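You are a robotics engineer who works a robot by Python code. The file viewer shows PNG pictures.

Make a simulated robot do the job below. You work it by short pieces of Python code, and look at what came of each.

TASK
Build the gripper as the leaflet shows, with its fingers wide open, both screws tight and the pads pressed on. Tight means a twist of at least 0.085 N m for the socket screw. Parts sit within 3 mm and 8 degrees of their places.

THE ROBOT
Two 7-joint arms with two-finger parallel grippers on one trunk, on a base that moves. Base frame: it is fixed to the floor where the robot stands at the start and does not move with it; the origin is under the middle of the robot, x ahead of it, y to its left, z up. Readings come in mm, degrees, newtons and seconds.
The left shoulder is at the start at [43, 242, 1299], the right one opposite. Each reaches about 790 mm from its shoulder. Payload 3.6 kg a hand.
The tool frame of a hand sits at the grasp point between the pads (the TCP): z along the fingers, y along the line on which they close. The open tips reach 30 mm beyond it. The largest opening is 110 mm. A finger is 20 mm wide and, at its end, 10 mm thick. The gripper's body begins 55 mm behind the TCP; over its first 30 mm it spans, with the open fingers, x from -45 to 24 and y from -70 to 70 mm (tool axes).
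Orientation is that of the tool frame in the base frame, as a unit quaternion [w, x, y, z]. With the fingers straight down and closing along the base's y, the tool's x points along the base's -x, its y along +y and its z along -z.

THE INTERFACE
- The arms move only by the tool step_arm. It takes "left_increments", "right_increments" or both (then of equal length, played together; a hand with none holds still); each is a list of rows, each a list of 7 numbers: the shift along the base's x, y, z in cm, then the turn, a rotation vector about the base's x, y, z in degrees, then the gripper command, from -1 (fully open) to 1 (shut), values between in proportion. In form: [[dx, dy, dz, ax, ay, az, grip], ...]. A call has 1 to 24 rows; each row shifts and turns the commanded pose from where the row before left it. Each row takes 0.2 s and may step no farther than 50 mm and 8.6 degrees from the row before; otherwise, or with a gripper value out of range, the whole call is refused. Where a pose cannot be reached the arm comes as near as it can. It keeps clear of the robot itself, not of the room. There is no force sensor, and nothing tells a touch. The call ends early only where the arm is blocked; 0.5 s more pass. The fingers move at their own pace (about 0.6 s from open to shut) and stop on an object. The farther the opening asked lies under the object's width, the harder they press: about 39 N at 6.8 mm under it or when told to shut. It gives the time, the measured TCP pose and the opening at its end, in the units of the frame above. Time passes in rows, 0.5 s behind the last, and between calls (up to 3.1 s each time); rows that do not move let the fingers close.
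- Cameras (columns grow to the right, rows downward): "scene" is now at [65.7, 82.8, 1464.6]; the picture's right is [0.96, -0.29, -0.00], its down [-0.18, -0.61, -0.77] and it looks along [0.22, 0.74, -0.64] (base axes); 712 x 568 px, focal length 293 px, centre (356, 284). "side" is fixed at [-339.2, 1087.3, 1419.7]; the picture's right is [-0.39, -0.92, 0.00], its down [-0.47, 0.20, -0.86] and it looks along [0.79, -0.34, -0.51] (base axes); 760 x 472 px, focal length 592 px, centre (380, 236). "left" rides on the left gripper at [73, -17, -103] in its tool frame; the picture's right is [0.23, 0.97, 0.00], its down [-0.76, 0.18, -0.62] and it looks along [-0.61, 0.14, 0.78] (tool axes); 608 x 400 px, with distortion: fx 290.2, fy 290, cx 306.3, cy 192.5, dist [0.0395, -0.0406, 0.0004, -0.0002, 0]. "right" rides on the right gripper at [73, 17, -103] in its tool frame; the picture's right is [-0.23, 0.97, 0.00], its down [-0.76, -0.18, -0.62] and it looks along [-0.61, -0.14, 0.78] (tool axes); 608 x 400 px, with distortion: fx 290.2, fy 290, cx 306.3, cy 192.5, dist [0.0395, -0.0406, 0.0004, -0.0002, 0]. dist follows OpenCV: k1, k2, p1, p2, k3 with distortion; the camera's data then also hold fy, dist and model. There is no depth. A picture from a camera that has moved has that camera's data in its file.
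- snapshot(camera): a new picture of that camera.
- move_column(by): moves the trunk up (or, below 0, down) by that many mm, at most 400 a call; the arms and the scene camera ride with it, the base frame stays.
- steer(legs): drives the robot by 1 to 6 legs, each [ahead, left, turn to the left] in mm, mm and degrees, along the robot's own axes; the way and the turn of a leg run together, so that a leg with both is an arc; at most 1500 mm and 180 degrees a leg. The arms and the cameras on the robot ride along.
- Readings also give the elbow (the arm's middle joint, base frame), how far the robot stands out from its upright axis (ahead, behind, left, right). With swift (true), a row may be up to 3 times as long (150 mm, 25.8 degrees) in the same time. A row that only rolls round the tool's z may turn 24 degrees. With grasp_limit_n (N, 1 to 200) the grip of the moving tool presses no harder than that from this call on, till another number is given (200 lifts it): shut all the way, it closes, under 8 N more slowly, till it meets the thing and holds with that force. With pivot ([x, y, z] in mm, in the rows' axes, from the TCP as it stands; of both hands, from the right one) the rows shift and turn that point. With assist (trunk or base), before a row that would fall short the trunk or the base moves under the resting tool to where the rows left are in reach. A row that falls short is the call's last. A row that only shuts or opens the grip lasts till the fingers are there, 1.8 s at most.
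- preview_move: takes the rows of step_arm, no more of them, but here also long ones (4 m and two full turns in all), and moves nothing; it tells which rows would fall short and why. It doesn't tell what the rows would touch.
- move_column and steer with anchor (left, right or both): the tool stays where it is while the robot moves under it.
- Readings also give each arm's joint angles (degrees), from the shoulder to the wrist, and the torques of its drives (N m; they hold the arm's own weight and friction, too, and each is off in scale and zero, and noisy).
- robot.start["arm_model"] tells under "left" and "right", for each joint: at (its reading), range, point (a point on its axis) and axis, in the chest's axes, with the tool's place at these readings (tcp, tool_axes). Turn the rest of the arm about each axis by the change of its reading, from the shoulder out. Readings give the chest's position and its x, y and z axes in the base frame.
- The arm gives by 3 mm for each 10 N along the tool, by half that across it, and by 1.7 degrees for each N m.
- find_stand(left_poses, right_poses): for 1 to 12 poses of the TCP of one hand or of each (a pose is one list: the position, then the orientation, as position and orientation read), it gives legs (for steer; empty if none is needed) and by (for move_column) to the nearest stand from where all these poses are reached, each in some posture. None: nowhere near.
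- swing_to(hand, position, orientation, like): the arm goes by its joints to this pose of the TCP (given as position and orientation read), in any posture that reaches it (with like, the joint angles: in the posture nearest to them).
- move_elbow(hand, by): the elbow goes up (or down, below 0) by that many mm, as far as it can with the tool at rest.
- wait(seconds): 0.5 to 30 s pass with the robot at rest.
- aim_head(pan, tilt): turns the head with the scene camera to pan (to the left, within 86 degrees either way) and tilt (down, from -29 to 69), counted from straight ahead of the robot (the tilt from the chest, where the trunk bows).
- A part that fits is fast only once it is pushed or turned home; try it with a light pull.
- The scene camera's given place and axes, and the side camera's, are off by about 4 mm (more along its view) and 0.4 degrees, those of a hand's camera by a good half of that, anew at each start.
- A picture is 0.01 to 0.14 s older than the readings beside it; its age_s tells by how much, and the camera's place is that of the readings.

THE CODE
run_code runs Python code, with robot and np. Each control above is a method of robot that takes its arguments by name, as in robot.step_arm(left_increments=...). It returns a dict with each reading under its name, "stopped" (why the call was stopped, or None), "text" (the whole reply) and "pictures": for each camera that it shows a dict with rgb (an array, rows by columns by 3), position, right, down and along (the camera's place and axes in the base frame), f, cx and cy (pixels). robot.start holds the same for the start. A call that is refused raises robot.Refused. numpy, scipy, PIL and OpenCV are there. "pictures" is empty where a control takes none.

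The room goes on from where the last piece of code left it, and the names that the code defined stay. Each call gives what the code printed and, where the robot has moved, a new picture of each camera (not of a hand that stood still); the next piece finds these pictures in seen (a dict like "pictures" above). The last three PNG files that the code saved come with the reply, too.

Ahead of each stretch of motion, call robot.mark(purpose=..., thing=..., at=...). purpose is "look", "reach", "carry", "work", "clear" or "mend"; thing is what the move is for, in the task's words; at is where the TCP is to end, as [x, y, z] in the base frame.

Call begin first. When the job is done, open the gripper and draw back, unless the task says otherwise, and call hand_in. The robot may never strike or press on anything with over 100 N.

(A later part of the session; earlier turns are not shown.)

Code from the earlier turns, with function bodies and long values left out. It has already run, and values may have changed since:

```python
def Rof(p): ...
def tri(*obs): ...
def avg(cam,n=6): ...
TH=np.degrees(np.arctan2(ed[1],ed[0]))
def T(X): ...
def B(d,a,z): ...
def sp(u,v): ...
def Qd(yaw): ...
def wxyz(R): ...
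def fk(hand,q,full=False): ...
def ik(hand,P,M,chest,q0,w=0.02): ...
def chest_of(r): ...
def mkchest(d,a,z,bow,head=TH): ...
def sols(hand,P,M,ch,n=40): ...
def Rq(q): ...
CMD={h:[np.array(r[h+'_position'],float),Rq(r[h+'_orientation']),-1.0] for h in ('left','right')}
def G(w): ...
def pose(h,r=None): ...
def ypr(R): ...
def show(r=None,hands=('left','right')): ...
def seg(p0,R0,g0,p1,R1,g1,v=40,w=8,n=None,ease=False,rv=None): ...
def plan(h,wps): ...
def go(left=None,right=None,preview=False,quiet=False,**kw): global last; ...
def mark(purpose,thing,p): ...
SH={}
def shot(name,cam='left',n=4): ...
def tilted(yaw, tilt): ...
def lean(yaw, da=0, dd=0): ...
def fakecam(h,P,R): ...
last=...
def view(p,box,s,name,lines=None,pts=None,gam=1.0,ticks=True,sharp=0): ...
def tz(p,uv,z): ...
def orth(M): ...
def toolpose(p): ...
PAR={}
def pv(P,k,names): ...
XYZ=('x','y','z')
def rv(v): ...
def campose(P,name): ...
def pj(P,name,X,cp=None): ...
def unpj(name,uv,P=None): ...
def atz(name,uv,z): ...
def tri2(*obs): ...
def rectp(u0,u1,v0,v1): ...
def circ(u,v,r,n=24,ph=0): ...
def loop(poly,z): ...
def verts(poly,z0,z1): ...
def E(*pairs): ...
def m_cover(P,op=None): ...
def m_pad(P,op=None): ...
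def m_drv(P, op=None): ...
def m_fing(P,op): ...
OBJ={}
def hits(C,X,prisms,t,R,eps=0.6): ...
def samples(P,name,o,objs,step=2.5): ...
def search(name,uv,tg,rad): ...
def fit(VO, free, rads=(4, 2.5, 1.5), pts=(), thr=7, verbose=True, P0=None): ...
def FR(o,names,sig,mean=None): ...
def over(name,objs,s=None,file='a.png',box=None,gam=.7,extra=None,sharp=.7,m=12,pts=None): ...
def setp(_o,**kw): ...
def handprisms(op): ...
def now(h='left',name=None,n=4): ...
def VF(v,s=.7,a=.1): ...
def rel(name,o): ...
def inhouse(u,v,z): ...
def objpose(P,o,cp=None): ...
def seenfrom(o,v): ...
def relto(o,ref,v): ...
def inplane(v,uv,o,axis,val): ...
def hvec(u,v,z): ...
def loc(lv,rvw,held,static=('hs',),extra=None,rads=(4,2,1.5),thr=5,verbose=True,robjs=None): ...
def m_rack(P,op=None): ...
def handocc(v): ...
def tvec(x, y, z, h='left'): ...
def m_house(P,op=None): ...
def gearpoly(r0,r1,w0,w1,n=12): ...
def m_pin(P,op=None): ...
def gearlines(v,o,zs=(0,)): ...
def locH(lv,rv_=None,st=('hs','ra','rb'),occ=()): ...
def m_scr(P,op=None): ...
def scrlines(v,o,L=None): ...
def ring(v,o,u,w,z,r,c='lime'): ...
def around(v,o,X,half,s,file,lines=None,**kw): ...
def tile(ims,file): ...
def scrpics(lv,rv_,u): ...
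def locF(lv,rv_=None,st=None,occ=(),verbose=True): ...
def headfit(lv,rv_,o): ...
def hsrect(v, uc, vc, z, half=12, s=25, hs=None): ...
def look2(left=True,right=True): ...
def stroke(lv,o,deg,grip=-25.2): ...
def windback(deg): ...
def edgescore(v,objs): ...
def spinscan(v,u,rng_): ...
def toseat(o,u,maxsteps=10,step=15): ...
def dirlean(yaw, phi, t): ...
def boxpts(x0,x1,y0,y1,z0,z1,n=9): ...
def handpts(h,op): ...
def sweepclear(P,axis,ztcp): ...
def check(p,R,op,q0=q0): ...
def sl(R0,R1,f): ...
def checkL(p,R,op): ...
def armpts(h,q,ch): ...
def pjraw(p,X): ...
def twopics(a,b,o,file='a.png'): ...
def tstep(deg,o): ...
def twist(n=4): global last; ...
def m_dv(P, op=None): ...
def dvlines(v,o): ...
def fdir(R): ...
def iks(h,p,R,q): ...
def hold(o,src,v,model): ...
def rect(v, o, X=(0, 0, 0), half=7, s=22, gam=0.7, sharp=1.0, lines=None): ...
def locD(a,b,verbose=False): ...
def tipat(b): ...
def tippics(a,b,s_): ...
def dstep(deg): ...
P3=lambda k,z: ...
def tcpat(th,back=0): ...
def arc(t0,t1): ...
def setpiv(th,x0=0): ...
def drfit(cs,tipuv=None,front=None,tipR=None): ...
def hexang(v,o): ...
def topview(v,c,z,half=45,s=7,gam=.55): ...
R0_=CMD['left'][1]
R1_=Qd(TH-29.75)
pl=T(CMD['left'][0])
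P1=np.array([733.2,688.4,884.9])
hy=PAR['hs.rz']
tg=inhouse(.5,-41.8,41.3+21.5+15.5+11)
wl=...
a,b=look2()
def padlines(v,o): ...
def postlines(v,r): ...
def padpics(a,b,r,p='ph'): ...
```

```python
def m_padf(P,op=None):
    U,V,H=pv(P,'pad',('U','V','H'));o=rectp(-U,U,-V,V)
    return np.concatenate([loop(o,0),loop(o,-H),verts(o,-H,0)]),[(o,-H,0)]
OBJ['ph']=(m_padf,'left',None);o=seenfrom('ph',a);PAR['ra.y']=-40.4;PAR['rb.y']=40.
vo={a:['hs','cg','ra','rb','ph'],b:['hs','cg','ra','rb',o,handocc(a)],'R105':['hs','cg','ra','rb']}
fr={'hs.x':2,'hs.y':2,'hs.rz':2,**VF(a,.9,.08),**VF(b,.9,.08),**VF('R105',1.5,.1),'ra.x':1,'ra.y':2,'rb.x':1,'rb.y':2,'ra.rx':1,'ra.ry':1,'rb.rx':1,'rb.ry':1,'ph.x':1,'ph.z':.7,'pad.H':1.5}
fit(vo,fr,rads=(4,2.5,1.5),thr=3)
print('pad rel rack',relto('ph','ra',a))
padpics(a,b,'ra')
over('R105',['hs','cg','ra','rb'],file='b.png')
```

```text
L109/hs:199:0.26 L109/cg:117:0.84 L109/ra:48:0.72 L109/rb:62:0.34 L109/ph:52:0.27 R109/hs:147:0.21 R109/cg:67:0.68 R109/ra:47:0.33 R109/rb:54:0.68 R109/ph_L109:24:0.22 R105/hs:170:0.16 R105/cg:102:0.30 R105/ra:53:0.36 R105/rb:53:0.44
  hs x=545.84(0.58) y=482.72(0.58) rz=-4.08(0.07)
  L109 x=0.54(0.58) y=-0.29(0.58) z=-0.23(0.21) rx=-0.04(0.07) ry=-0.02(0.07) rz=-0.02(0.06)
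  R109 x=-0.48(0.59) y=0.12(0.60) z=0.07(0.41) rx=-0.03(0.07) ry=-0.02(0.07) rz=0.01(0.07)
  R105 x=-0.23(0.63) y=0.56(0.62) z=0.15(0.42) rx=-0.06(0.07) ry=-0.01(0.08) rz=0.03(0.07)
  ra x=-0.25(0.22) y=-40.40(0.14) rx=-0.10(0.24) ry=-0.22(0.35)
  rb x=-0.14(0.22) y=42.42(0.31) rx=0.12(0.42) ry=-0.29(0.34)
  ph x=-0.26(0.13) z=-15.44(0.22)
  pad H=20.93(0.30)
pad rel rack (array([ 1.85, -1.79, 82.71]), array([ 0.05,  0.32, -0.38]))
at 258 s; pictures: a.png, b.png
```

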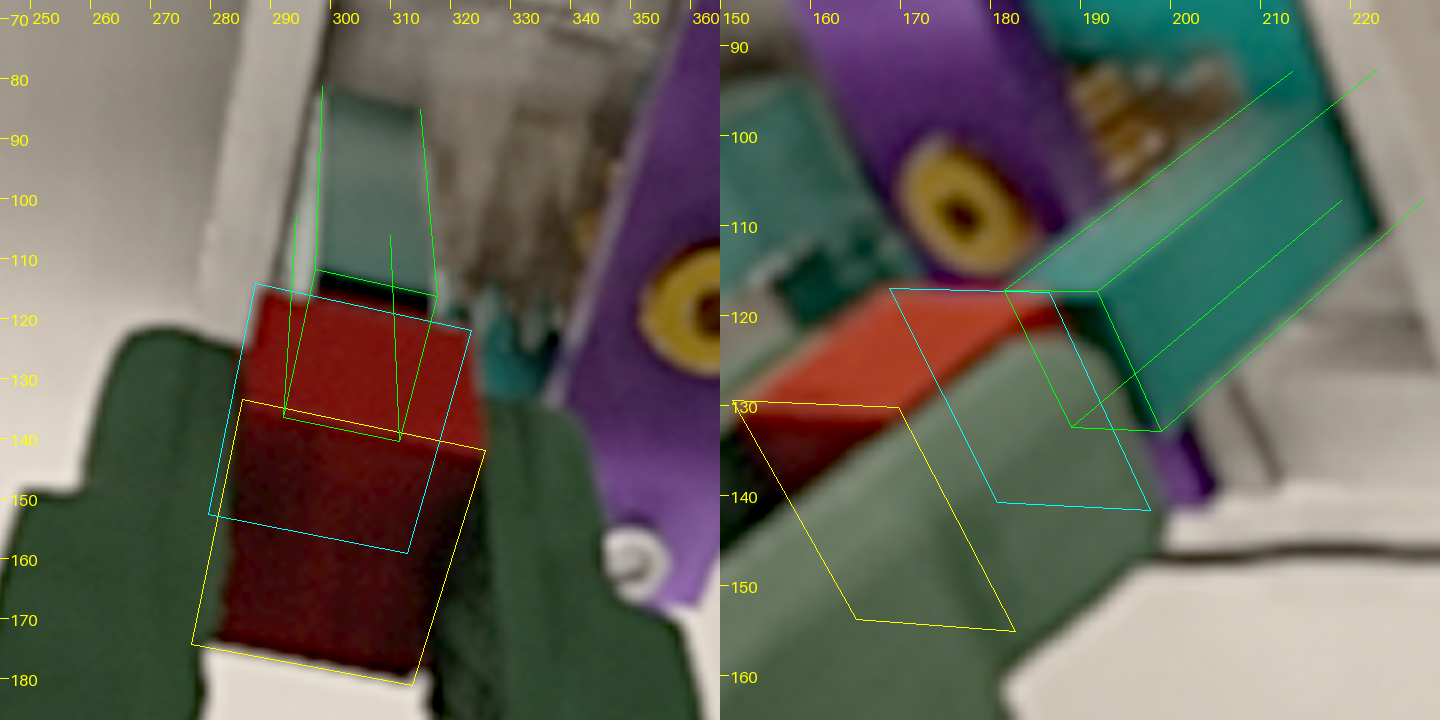

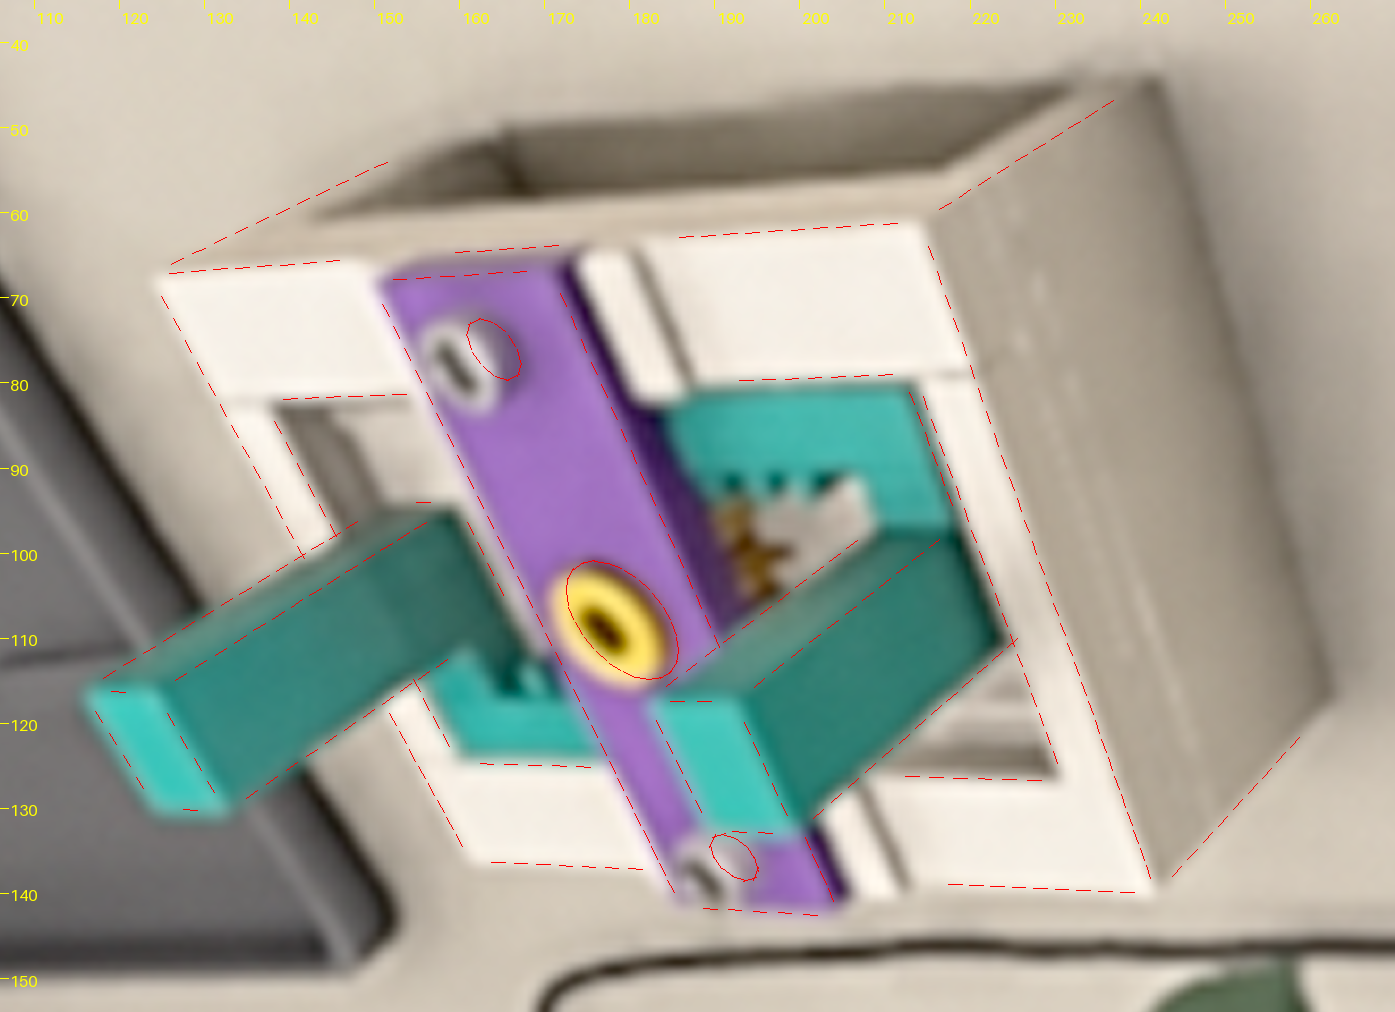

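```python
go(left=[dict(dp=hvec(-1.4,1.7,-8.3),n=2)])
def relook(r,verbose=False):
    a,b=look2();o=seenfrom('ph',a)
    vo={a:['hs','cg','ra','rb','ph'],b:['hs','cg','ra','rb',o,handocc(a)]}
    for x in('pa','pb'):
        if x in OBJ: vo[a].append('~'+x);vo[b].append('~'+x)
    fit(vo,{'hs.x':2,'hs.y':2,'hs.rz':2,**VF(a,.9,.08),**VF(b,.9,.08),r+'.y':1,r+'.x':.2},rads=(4,2.5,1.5),thr=3,verbose=verbose)
    print('pad rel rack',relto('ph',r,a),'rack',pv(PAR,r,XYZ),'hs',pv(PAR,'hs',('x','y','rz')));padpics(a,b,r);return a,b
a,b=relook('ra')
```

```text
left T [541.61 443.51 992.5 ] yaw,tilt [-4.27 -0.14 -0.08] err [-0.02  0.57 -0.03] [-0.13  0.09 -0.18] open 18.2 
   q [96.7, 0.2, -86.2, 88.2, 125.7, -114.7, 121.1] tau [15.24, -0.17, 7.36, -0.39, 0.08, 0.0, 0.0]
t 258.9 stopped None
L110 tool [542.24 443.39 992.78] [-4.2  -0.16 -0.04] cam-cmd [0.61 0.45 0.25] [-0.04  0.16 -0.11] open 18.2
R110 tool [ 554.2   294.75 1044.64] [-179.88   -0.38   19.61] cam-cmd [-0.8  -0.25 -0.36] [0.02 0.36 0.12] open 43.9
pad rel rack (array([-0.28,  0.95, 74.81]), array([ 0.02,  0.33, -0.33])) rack [ -0.12 -40.55  -9.68] hs [545.86 482.54  -4.07]
at 259 s; pictures: scene, left, side, a.png
```

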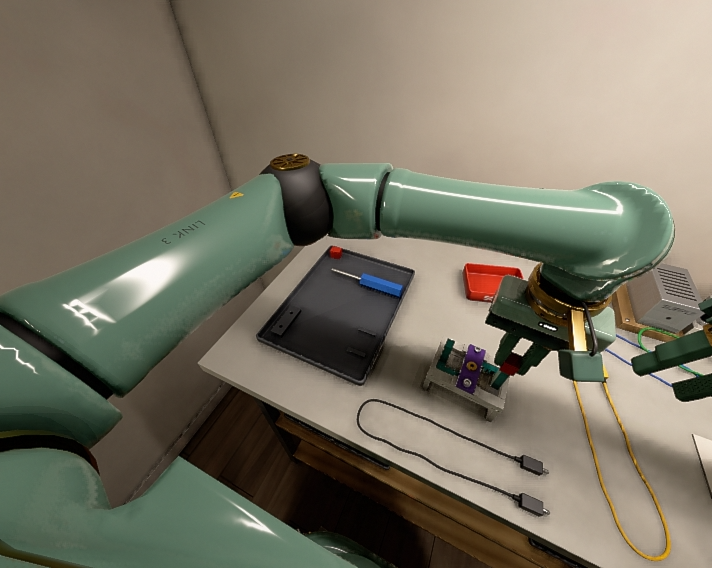

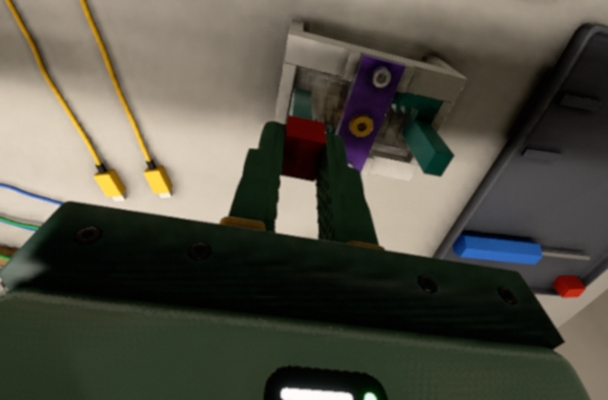

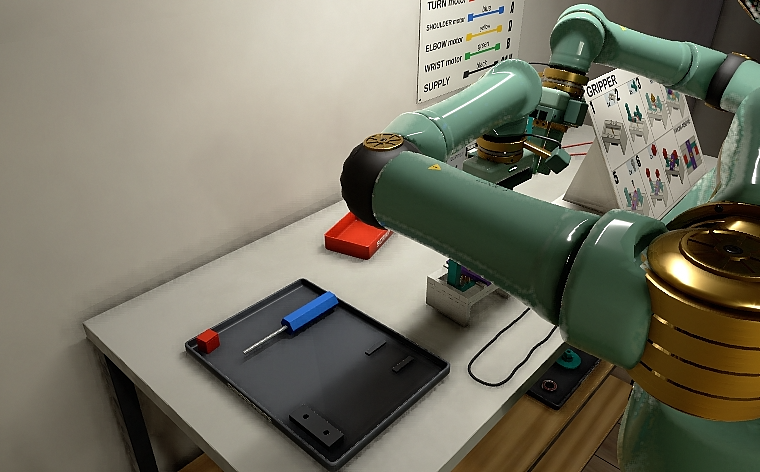

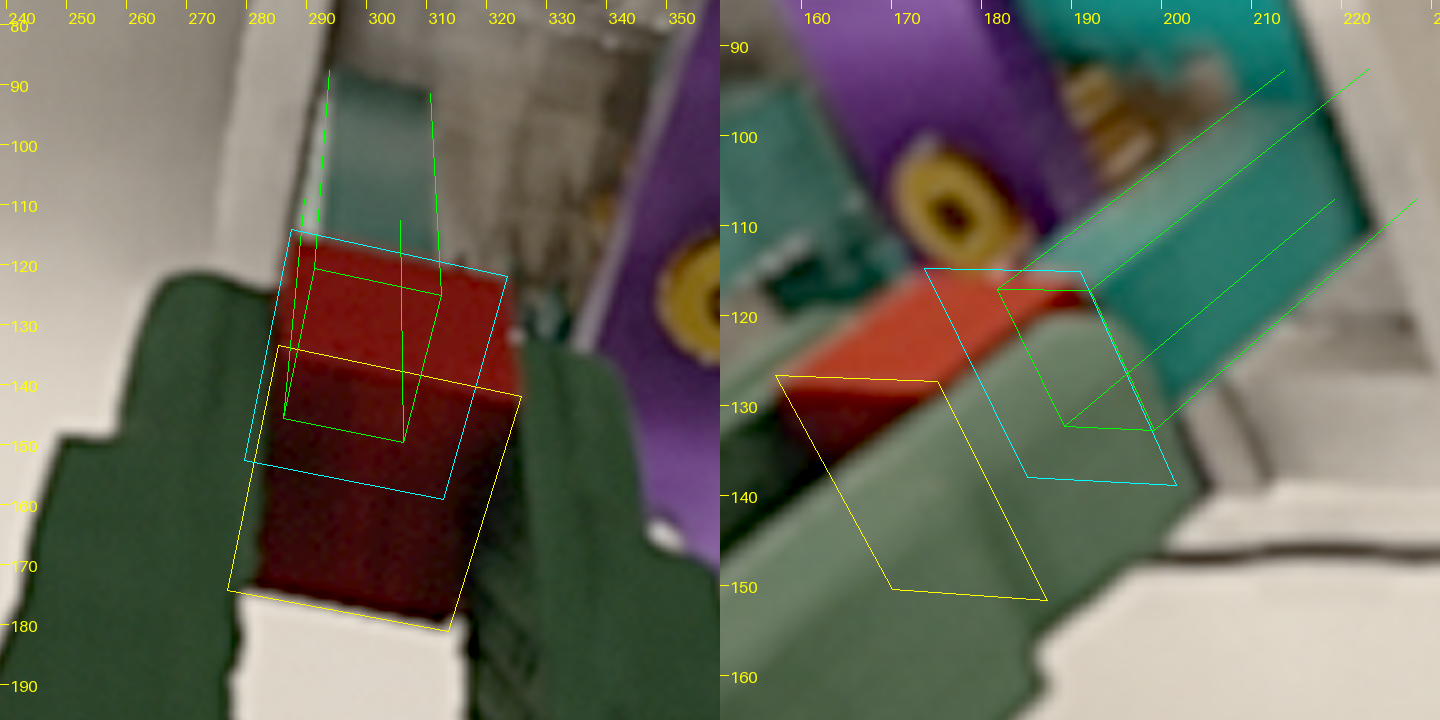

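```python
go(left=[dict(dp=hvec(.3,-.8,-.5),n=1),dict(dp=(0,0,-7.5),n=2)])
a,b=relook('ra')
```

```text
left T [542.56 441.98 982.4 ] yaw,tilt [-4.27 -0.14 -0.08] err [ 0.7  -0.14 -2.13] [-0.13  0.09 -0.18] open 18.2 
   q [95.5, -0.1, -86.7, 87.8, 124.1, -114.0, 120.5] tau [14.85, -0.12, 7.22, -0.19, -0.01, 0.08, 0.04]
t 259.8 stopped None
L111 tool [543.47 441.02 980.82] [-4.19 -0.13 -0.09] cam-cmd [ 1.6  -1.1  -3.71] [-0.1   0.13 -0.1 ] open 18.2
R111 tool [ 554.39  294.76 1044.37] [-179.88   -0.4    19.61] cam-cmd [-0.61 -0.24 -0.63] [0.02 0.38 0.12] open 43.9
pad rel rack (array([ 0.29,  0.01, 64.57]), array([-0.02,  0.3 , -0.44])) rack [ -0.02 -41.02  -9.68] hs [546.07 482.11  -3.96]
at 260 s; pictures: scene, left, side, a.png
```

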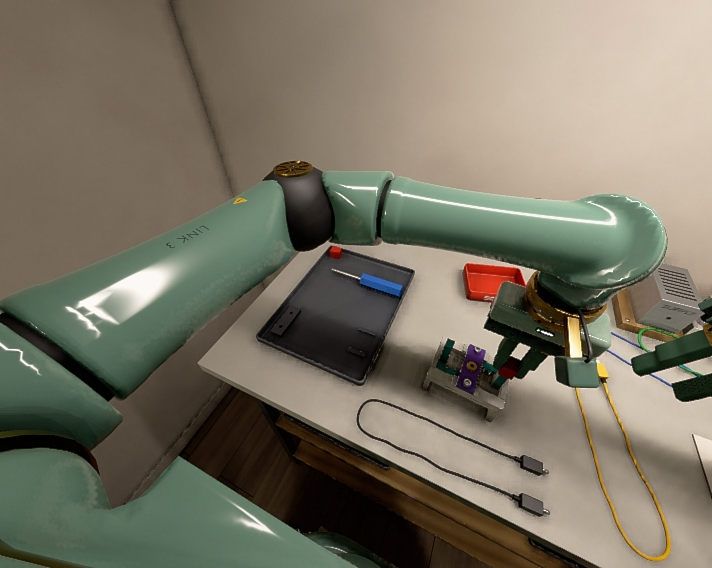

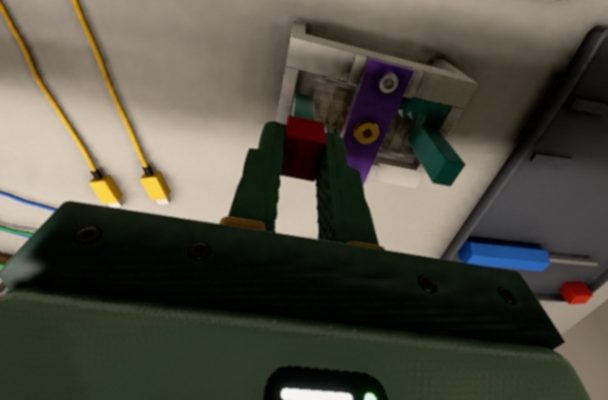

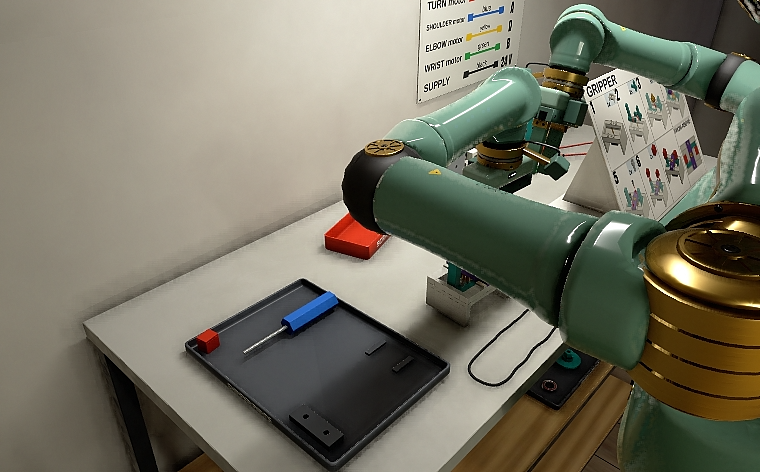

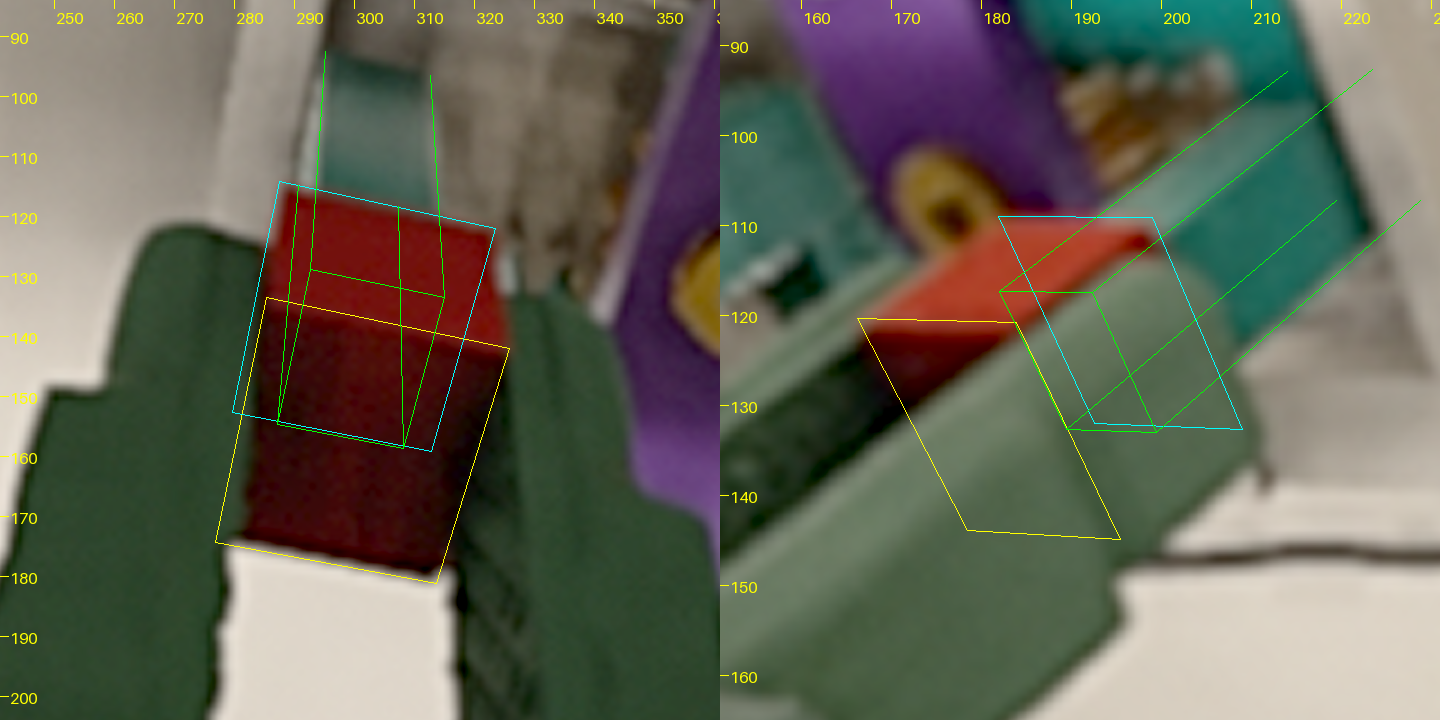

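```python
mark('work','first pad',tuple(inhouse(0,-42,59)))
go(left=[dict(dp=hvec(-.2,-1.1,-11),n=3)])
a,b=relook('ra')
```

```text
left T [541.68 439.52 973.3 ] yaw,tilt [-4.02 -0.14 -0.08] err [ 0.08 -1.51 -0.23] [-0.13  0.09  0.07] open 18.2 
   q [93.3, -0.6, -86.3, 87.2, 122.2, -114.4, 120.5] tau [14.84, -0.3, 7.02, 0.41, -0.03, 0.11, 0.07]
t 260.8 stopped None
L112 tool [542.86 439.4  970.34] [-4.13 -0.05 -0.01] cam-cmd [ 1.27 -1.64 -3.19] [-0.01  0.05 -0.04] open 18.2
R112 tool [ 554.37  294.97 1044.47] [-179.88   -0.4    19.6 ] cam-cmd [-0.63 -0.03 -0.53] [0.01 0.38 0.12] open 43.9
pad rel rack (array([ 0.07, -0.81, 54.31]), array([ 0.11,  0.25, -0.39])) rack [  0.01 -41.83  -9.68] hs [545.88 482.02  -3.98]
at 261 s; pictures: scene, left, side, a.png
```

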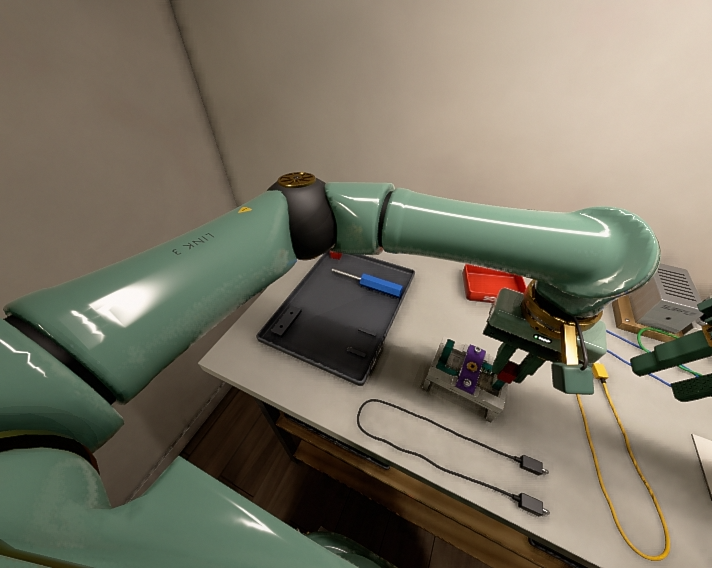

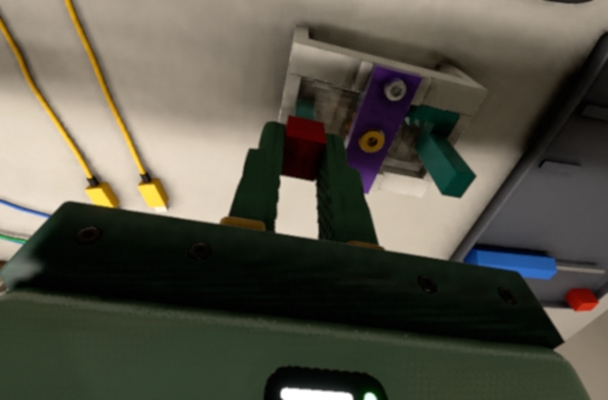

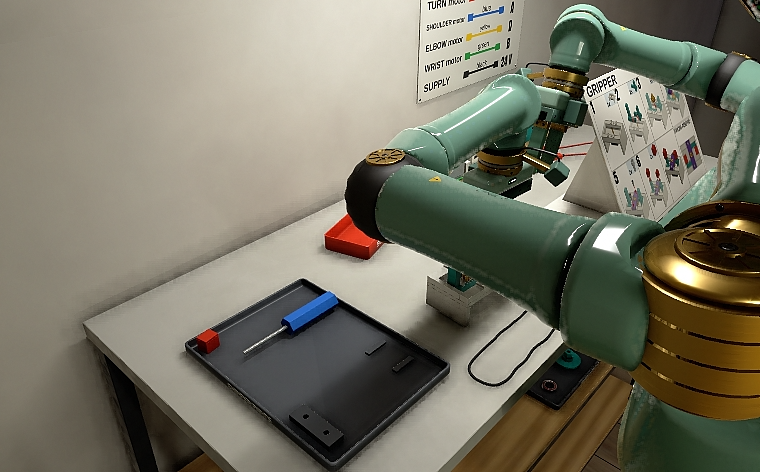

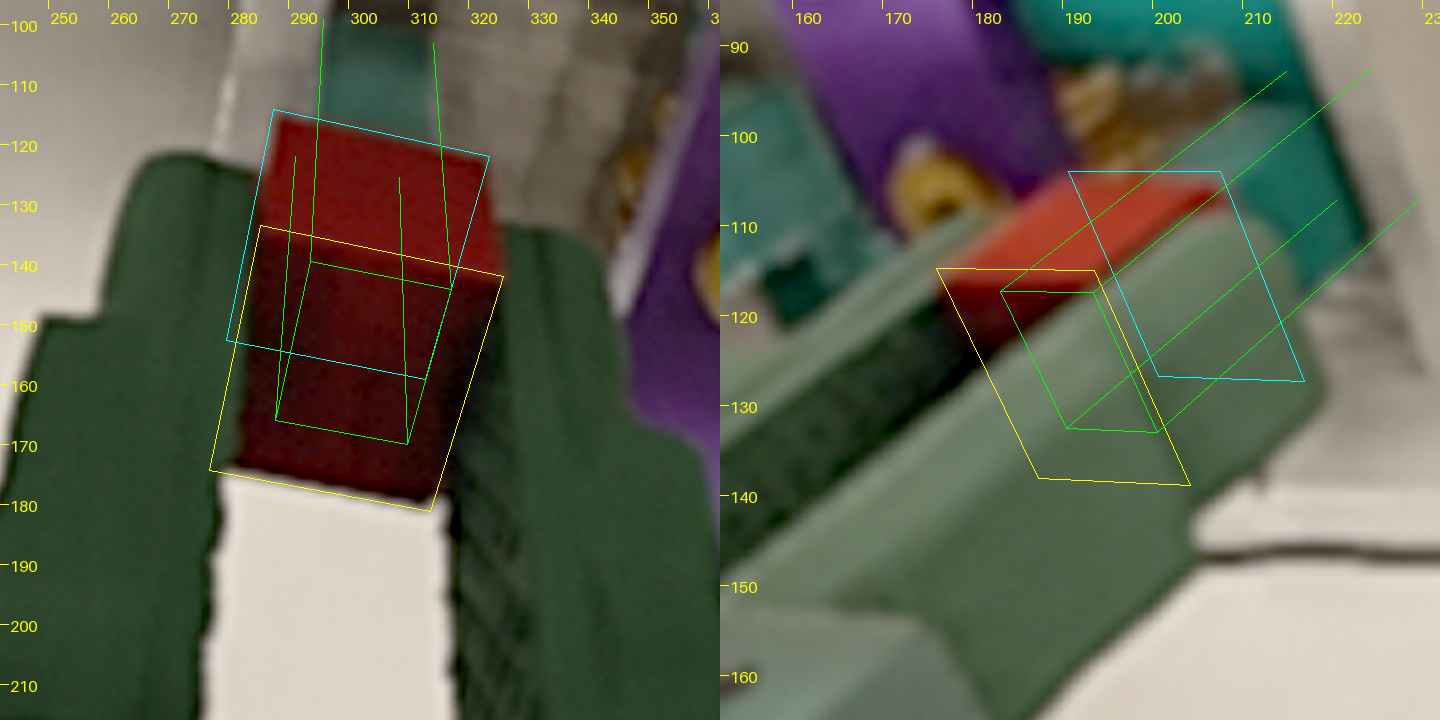

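```python
go(left=[dict(dp=hvec(0,.2,-7),n=3)])
a,b=relook('ra')
```

```text
left T [542.22 440.49 971.  ] yaw,tilt [-4.27  0.11 -0.03] err [ 0.61 -0.75  4.47] [ 0.02 -0.11 -0.18] open 18.2 
   q [93.1, -0.7, -86.5, 87.0, 121.6, -114.2, 120.2] tau [9.13, -1.22, 2.73, -0.63, -0.21, 0.39, 0.0]
t 261.6 stopped None
L113 tool [541.86 439.56 970.08] [-4.08  0.15 -0.05] cam-cmd [ 0.25 -1.68  3.55] [-0.05 -0.15  0.01] open 18.2
R113 tool [ 553.91  294.8  1046.01] [-179.83   -0.32   19.58] cam-cmd [-1.09 -0.2   1.01] [-0.01  0.27  0.17] open 43.9
pad rel rack (array([ 0.1 , -0.47, 52.94]), array([ 0.07,  0.04, -0.4 ])) rack [  0.05 -41.96  -9.68] hs [545.55 481.78  -3.92]
at 262 s; pictures: scene, side, a.png
```

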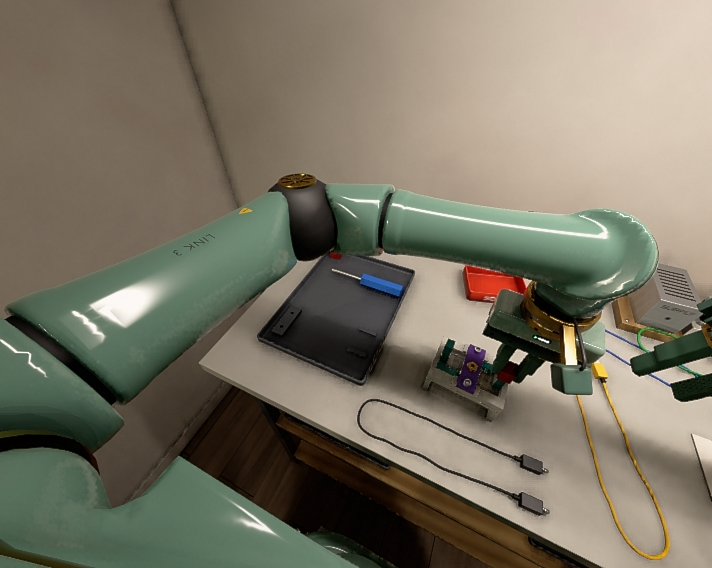

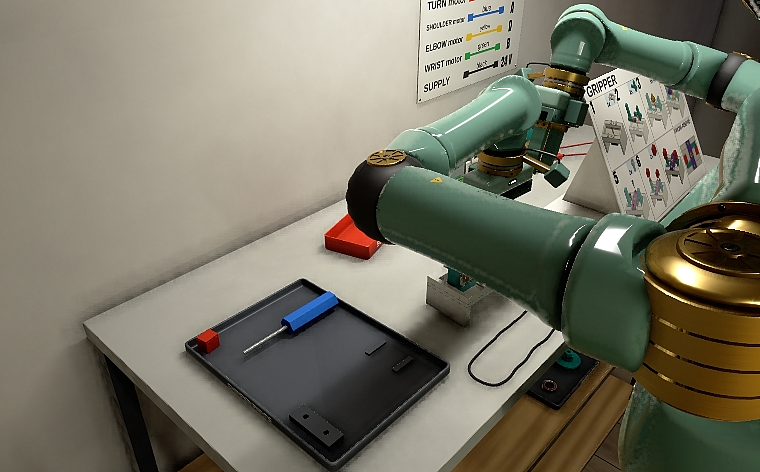

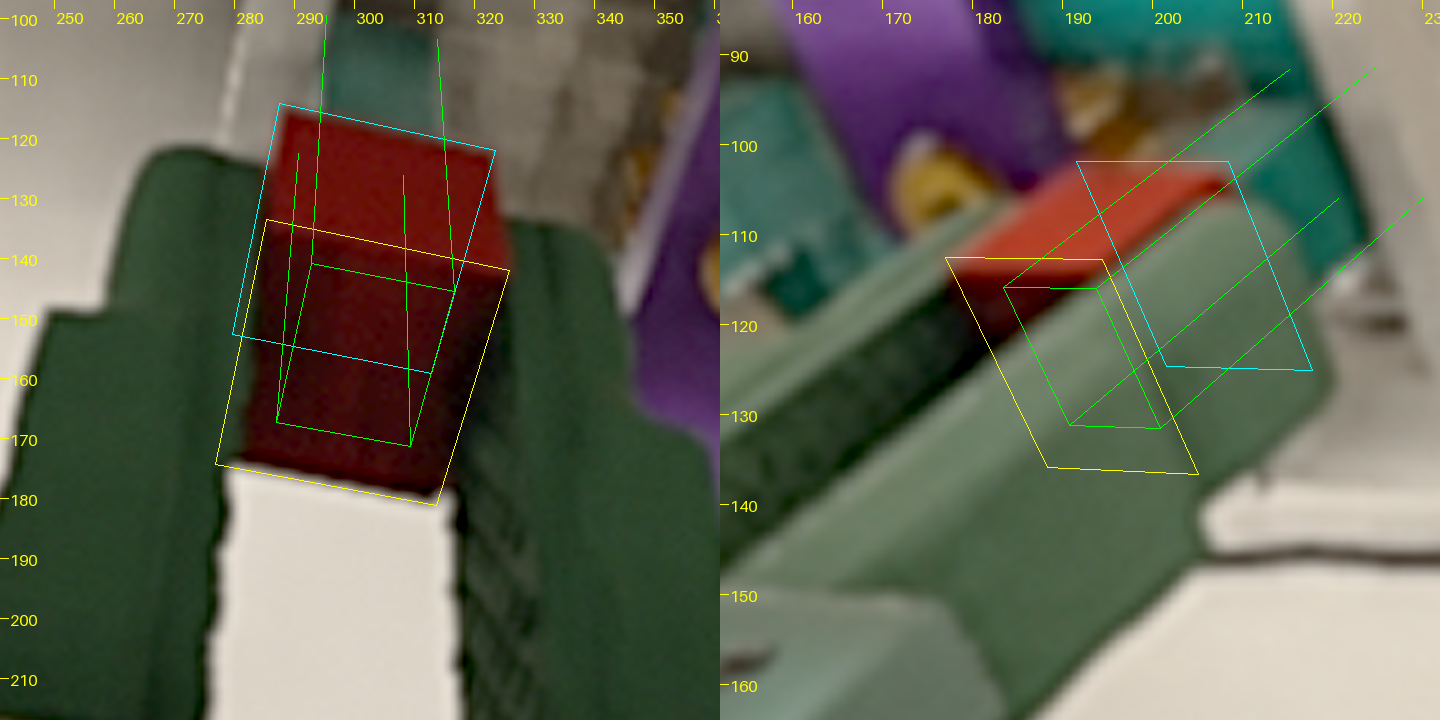

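```python
go(left=[dict(dp=(0,0,-4.5),n=2)])
a,b=relook('ra')
tile([view(SH[b],(110,40,270,150),4.5,None,gam=.7,sharp=.7),view(SH[a],(260,20,500,200),3,None,gam=.6)],'b.png')
```

```text
left T [542.22 440.49 971.  ] yaw,tilt [-4.27  0.25  0.05] err [ 0.61 -0.75  8.97] [ 0.15 -0.21 -0.18] open 18.2 
   q [93.1, -0.7, -86.5, 86.9, 121.6, -114.1, 120.2] tau [6.7, -1.2, 0.41, -0.89, -0.21, 0.46, 0.06]
t 262.2 stopped None
L114 tool [541.85 439.57 970.04] [-4.08  0.2  -0.06] cam-cmd [ 0.25 -1.66  8.01] [-0.06 -0.2   0.01] open 18.2
R114 tool [ 553.62  294.82 1046.09] [-179.83   -0.3    19.58] cam-cmd [-1.38 -0.18  1.09] [-0.02  0.26  0.17] open 43.9
pad rel rack (array([ 0.11, -0.34, 52.92]), array([ 0.05, -0.02, -0.4 ])) rack [  0.02 -42.09  -9.68] hs [545.55 481.72  -3.93]
at 262 s; pictures: scene, side, a.png, b.png
```

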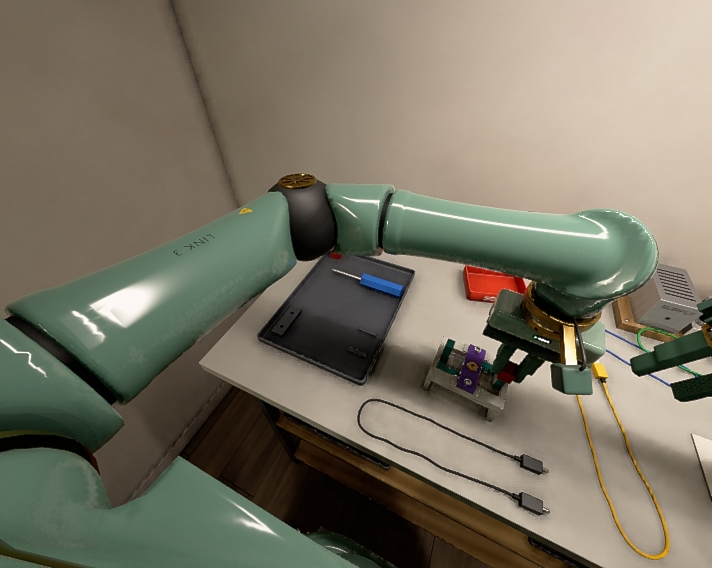

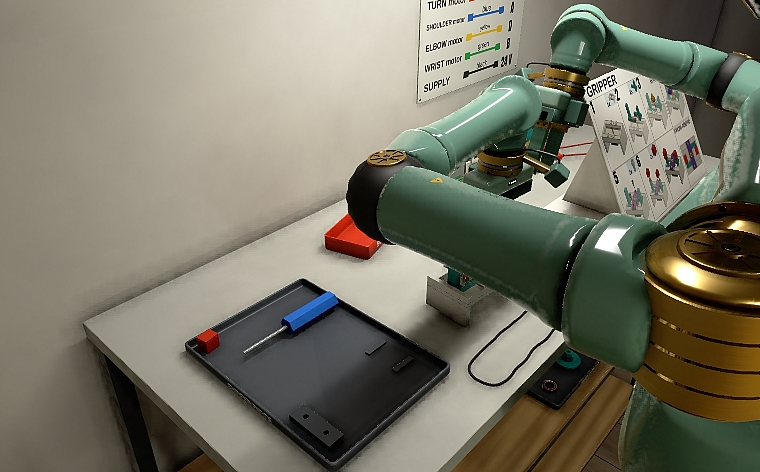

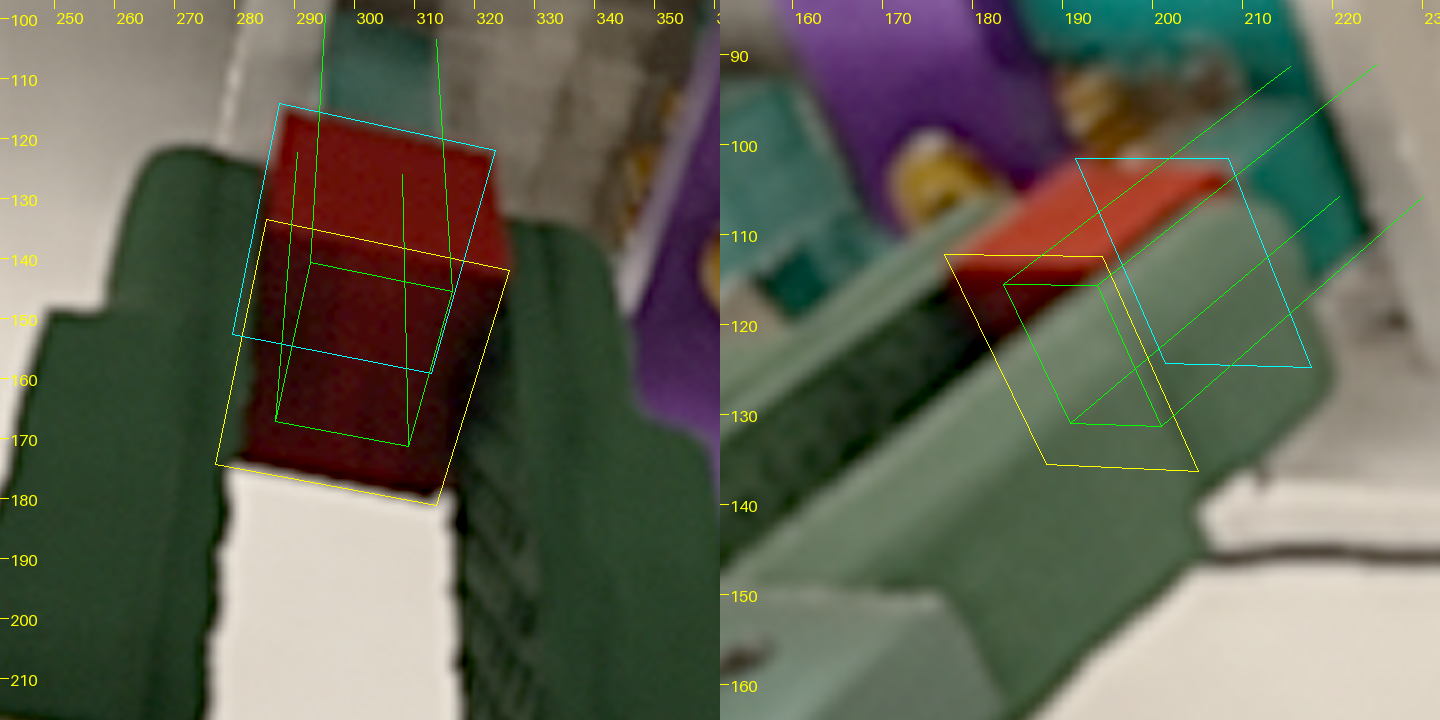

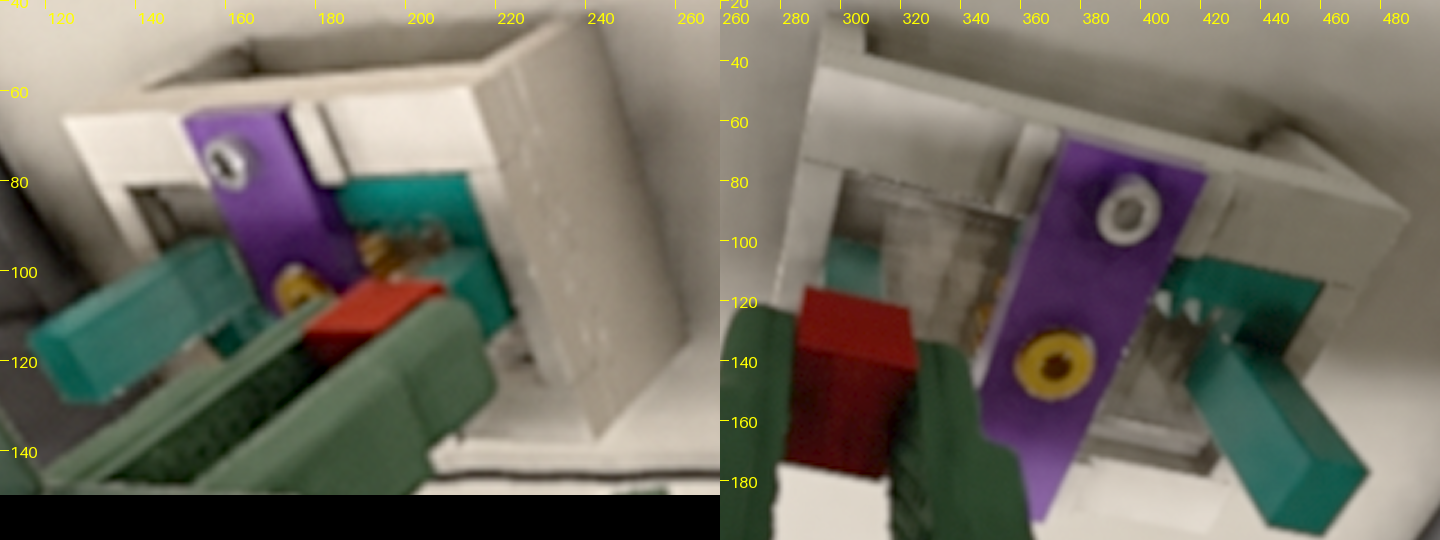

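```python
import inspect
print(CMD)
show()
print(last.keys())
print(OBJ.keys())
```

```text
{'left': [array([312.03, 625.03, 962.03]), Rotation.from_matrix(array([[-0.94, -0.35,  0.  ],
                            [-0.35,  0.94,  0.  ],
                            [-0.  ,  0.  , -1.  ]])), 1], 'right': [array([ 384.42,  497.26, 1045.  ]), Rotation.from_matrix(array([[ 0.91,  0.39, -0.14],
                            [ 0.41, -0.86,  0.31],
                            [-0.  , -0.34, -0.94]])), 0.19999999999999996]}
left T [542.22 440.49 971.  ] yaw,tilt [-4.27  0.25  0.05] err [ 0.61 -0.75  8.97] [ 0.15 -0.21 -0.18] open 18.2 
   q [93.1, -0.7, -86.5, 86.9, 121.6, -114.1, 120.2] tau [6.7, -1.2, 0.41, -0.89, -0.21, 0.46, 0.06]
right T [ 552.53  295.17 1045.5 ] yaw,tilt [-179.74   -0.32   19.58] err [-2.47  0.17  0.5 ] [-0.12  0.22  0.26] open 43.9 
   q [83.8, 59.1, -62.6, 116.1, -114.3, 109.2, 21.9] tau [16.15, 2.27, 6.38, 0.42, -0.03, 0.0, -0.18]
t 262.2 stopped None
dict_keys(['stopped', 'text', 't', 'left_position', 'left_orientation', 'left_opening', 'left_joint angles', 'left_joint torques', 'left_elbow', 'right_position', 'right_orientation', 'right_opening', 'right_joint angles', 'right_joint torques', 'right_elbow', "left joints allow a turn about the tool's z of", 'trunk travel left (down, up)', 'robot x, y, heading', 'stands out', 'chest position', 'chest axes', 'head pan, tilt', 'pictures'])
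dict_keys(['r1', 'r2', 'hs', 'cv', 'p1', 'p2', 'fl', 'fr', 'r1h', 'r1h_L6', 'occL6', 'r1h_L7', 'occL7', 'r1h_L8', 'occL8', 'r1h_L9', 'occL9', 'r1h_L10', 'occL10', 'r1h_L11', 'occL11', 'ra', 'occL12', 'r2h', 'r2h_L15', 'occL15', 'r2h_L16', 'occL16', 'r2h_L17', 'occL17', 'rb', 'occL18', 'pn', 'pnh', 'occL21', 'pnh_L21', 'occL22', 'pnh_L22', 'occL23', 'pnh_L23', 'occL24', 'pnh_L24', 'pg', 'occL25', 'cvh', 'occL28', 'cvh_L28', 'occL29', 'cvh_L29', 'occL31', 'cvh_L31', 'cg', 'occL35', 's1', 's2', 'sh', 'occL39', 'sh_L39', 'occL40', 'sh_L40', 'occL41', 'sh_L41', 'occR42', 'occL42', 'sh_L42', 'occR43', 'occL43', 'sh_L43', 'sa', 'occR44', 'occL44', 'occR45', 'occL45', 'occR46', 'occL46', 'occR47', 'occL47', 'occR48', 'occL48', 'occR49', 'occL49', 'occR50', 'occL50', 'occR51', 'occL51', 'occR56', 'occL56', 'sh_L56', 'occR57', 'occL57', 'sh_L57', 'occR58', 'occL58', 'sh_L58', 'occR59', 'occL59', 'sh_L59', 'occR60', 'occL60', 'sh_L60', 'sb', 'occR61', 'occL61', 'occR62', 'occL62', 'occR63', 'occL63', 'occR64', 'occL64', 'occR65', 'occL65', 'occR66', 'occL66', 'occR67', 'occL67', 'occR68', 'occL68', 'occR69', 'occL69', 'occR70', 'occL70', 'dv', 'dvh', 'dvh_L79', 'occL79', 'dvh_L80', 'occL80', 'occR80', 'dr', 'occR82', 'dr_R82', 'occL82', 'occR83', 'dr_R83', 'occL83', 'occR84', 'dr_R84', 'occL84', 'occR85', 'dr_R85', 'occL85', 'occR86', 'dr_R86', 'occL86', 'occR87', 'dr_R87', 'occL87', 'occR88', 'dr_R88', 'occL88', 'occR89', 'dr_R89', 'occL89', 'occR90', 'dr_R90', 'occL90', 'occR91', 'dr_R91', 'occL91', 'occR92', 'dr_R92', 'occL92', 'occR93', 'dr_R93', 'occL93', 'occR94', 'dr_R94', 'occL94', 'occR95', 'dr_R95', 'occL95', 'occR96', 'dr_R96', 'occL96', 'occR97', 'dr_R97', 'occL97', 'occR98', 'dr_R98', 'occL98', 'occR99', 'dr_R99', 'occL99', 'occR100', 'dr_R100', 'occL100', 'occR101', 'dr_R101',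 'occL101', 'occR102', 'dr_R102', 'occL102', 'dr_R103', 'occR103', 'dr_R104', 'occR104', 'ph', 'occR109', 'occL109', 'ph_L109', 'ph_L110', 'occL110', 'ph_L111', 'occL111', 'ph_L112', 'occL112', 'ph_L113', 'occL113', 'ph_L114', 'occL114'])
at 262 s; pictures: none, as the robot has not moved
```

```python
p0=T(CMD['left'][0]);print(p0)
mark('work','light pull on the first pad',(p0[0],p0[1],973.5))
go(left=[dict(dp=(0,0,11.5),n=3)])
a,b=relook('ra',verbose=True)
```

```text
[541.61 441.24 962.03]
left T [543.39 440.4  971.3 ] yaw,tilt [-4.15  0.    0.  ] err [ 1.78 -0.84 -2.23] [ 0.    0.   -0.06] open 18.2 
   q [93.4, -0.6, -86.5, 87.0, 122.1, -114.1, 120.2] tau [15.78, -0.22, 7.44, 0.07, 0.08, 0.05, 0.03]
t 263.0 stopped None
L115 tool [543.33 439.45 970.73] [-4.23 -0.12 -0.07] cam-cmd [ 1.72 -1.79 -2.8 ] [-0.07  0.12 -0.14] open 18.2
R115 tool [ 554.2   295.78 1044.85] [-179.91   -0.46   19.59] cam-cmd [-0.8   0.78 -0.15] [-0.01  0.46  0.09] open 43.9
L115/hs:207:0.29 L115/cg:112:0.79 L115/ra:17:0.69 L115/rb:80:0.33 L115/ph:52:0.27 R115/hs:135:0.19 R115/cg:44:0.38 R115/ra:10:0.40 R115/rb:37:0.82 R115/ph_L115:21:0.33
  hs x=545.77(0.62) y=482.06(0.63) rz=-4.01(0.07)
  L115 x=0.20(0.62) y=0.57(0.63) z=-0.03(0.14) rx=-0.00(0.07) ry=-0.02(0.06) rz=-0.04(0.07)
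  R115 x=-0.24(0.63) y=-0.64(0.63) z=-0.03(0.42) rx=-0.03(0.07) ry=-0.01(0.07) rz=0.04(0.07)
  ra y=-41.95(0.17) x=0.07(0.17)
pad rel rack (array([ 0.54, -0.32, 53.4 ]), array([ 0.02,  0.31, -0.45])) rack [  0.07 -41.95  -9.68] hs [545.77 482.06  -4.01]
at 263 s; pictures: scene, side, a.png
```

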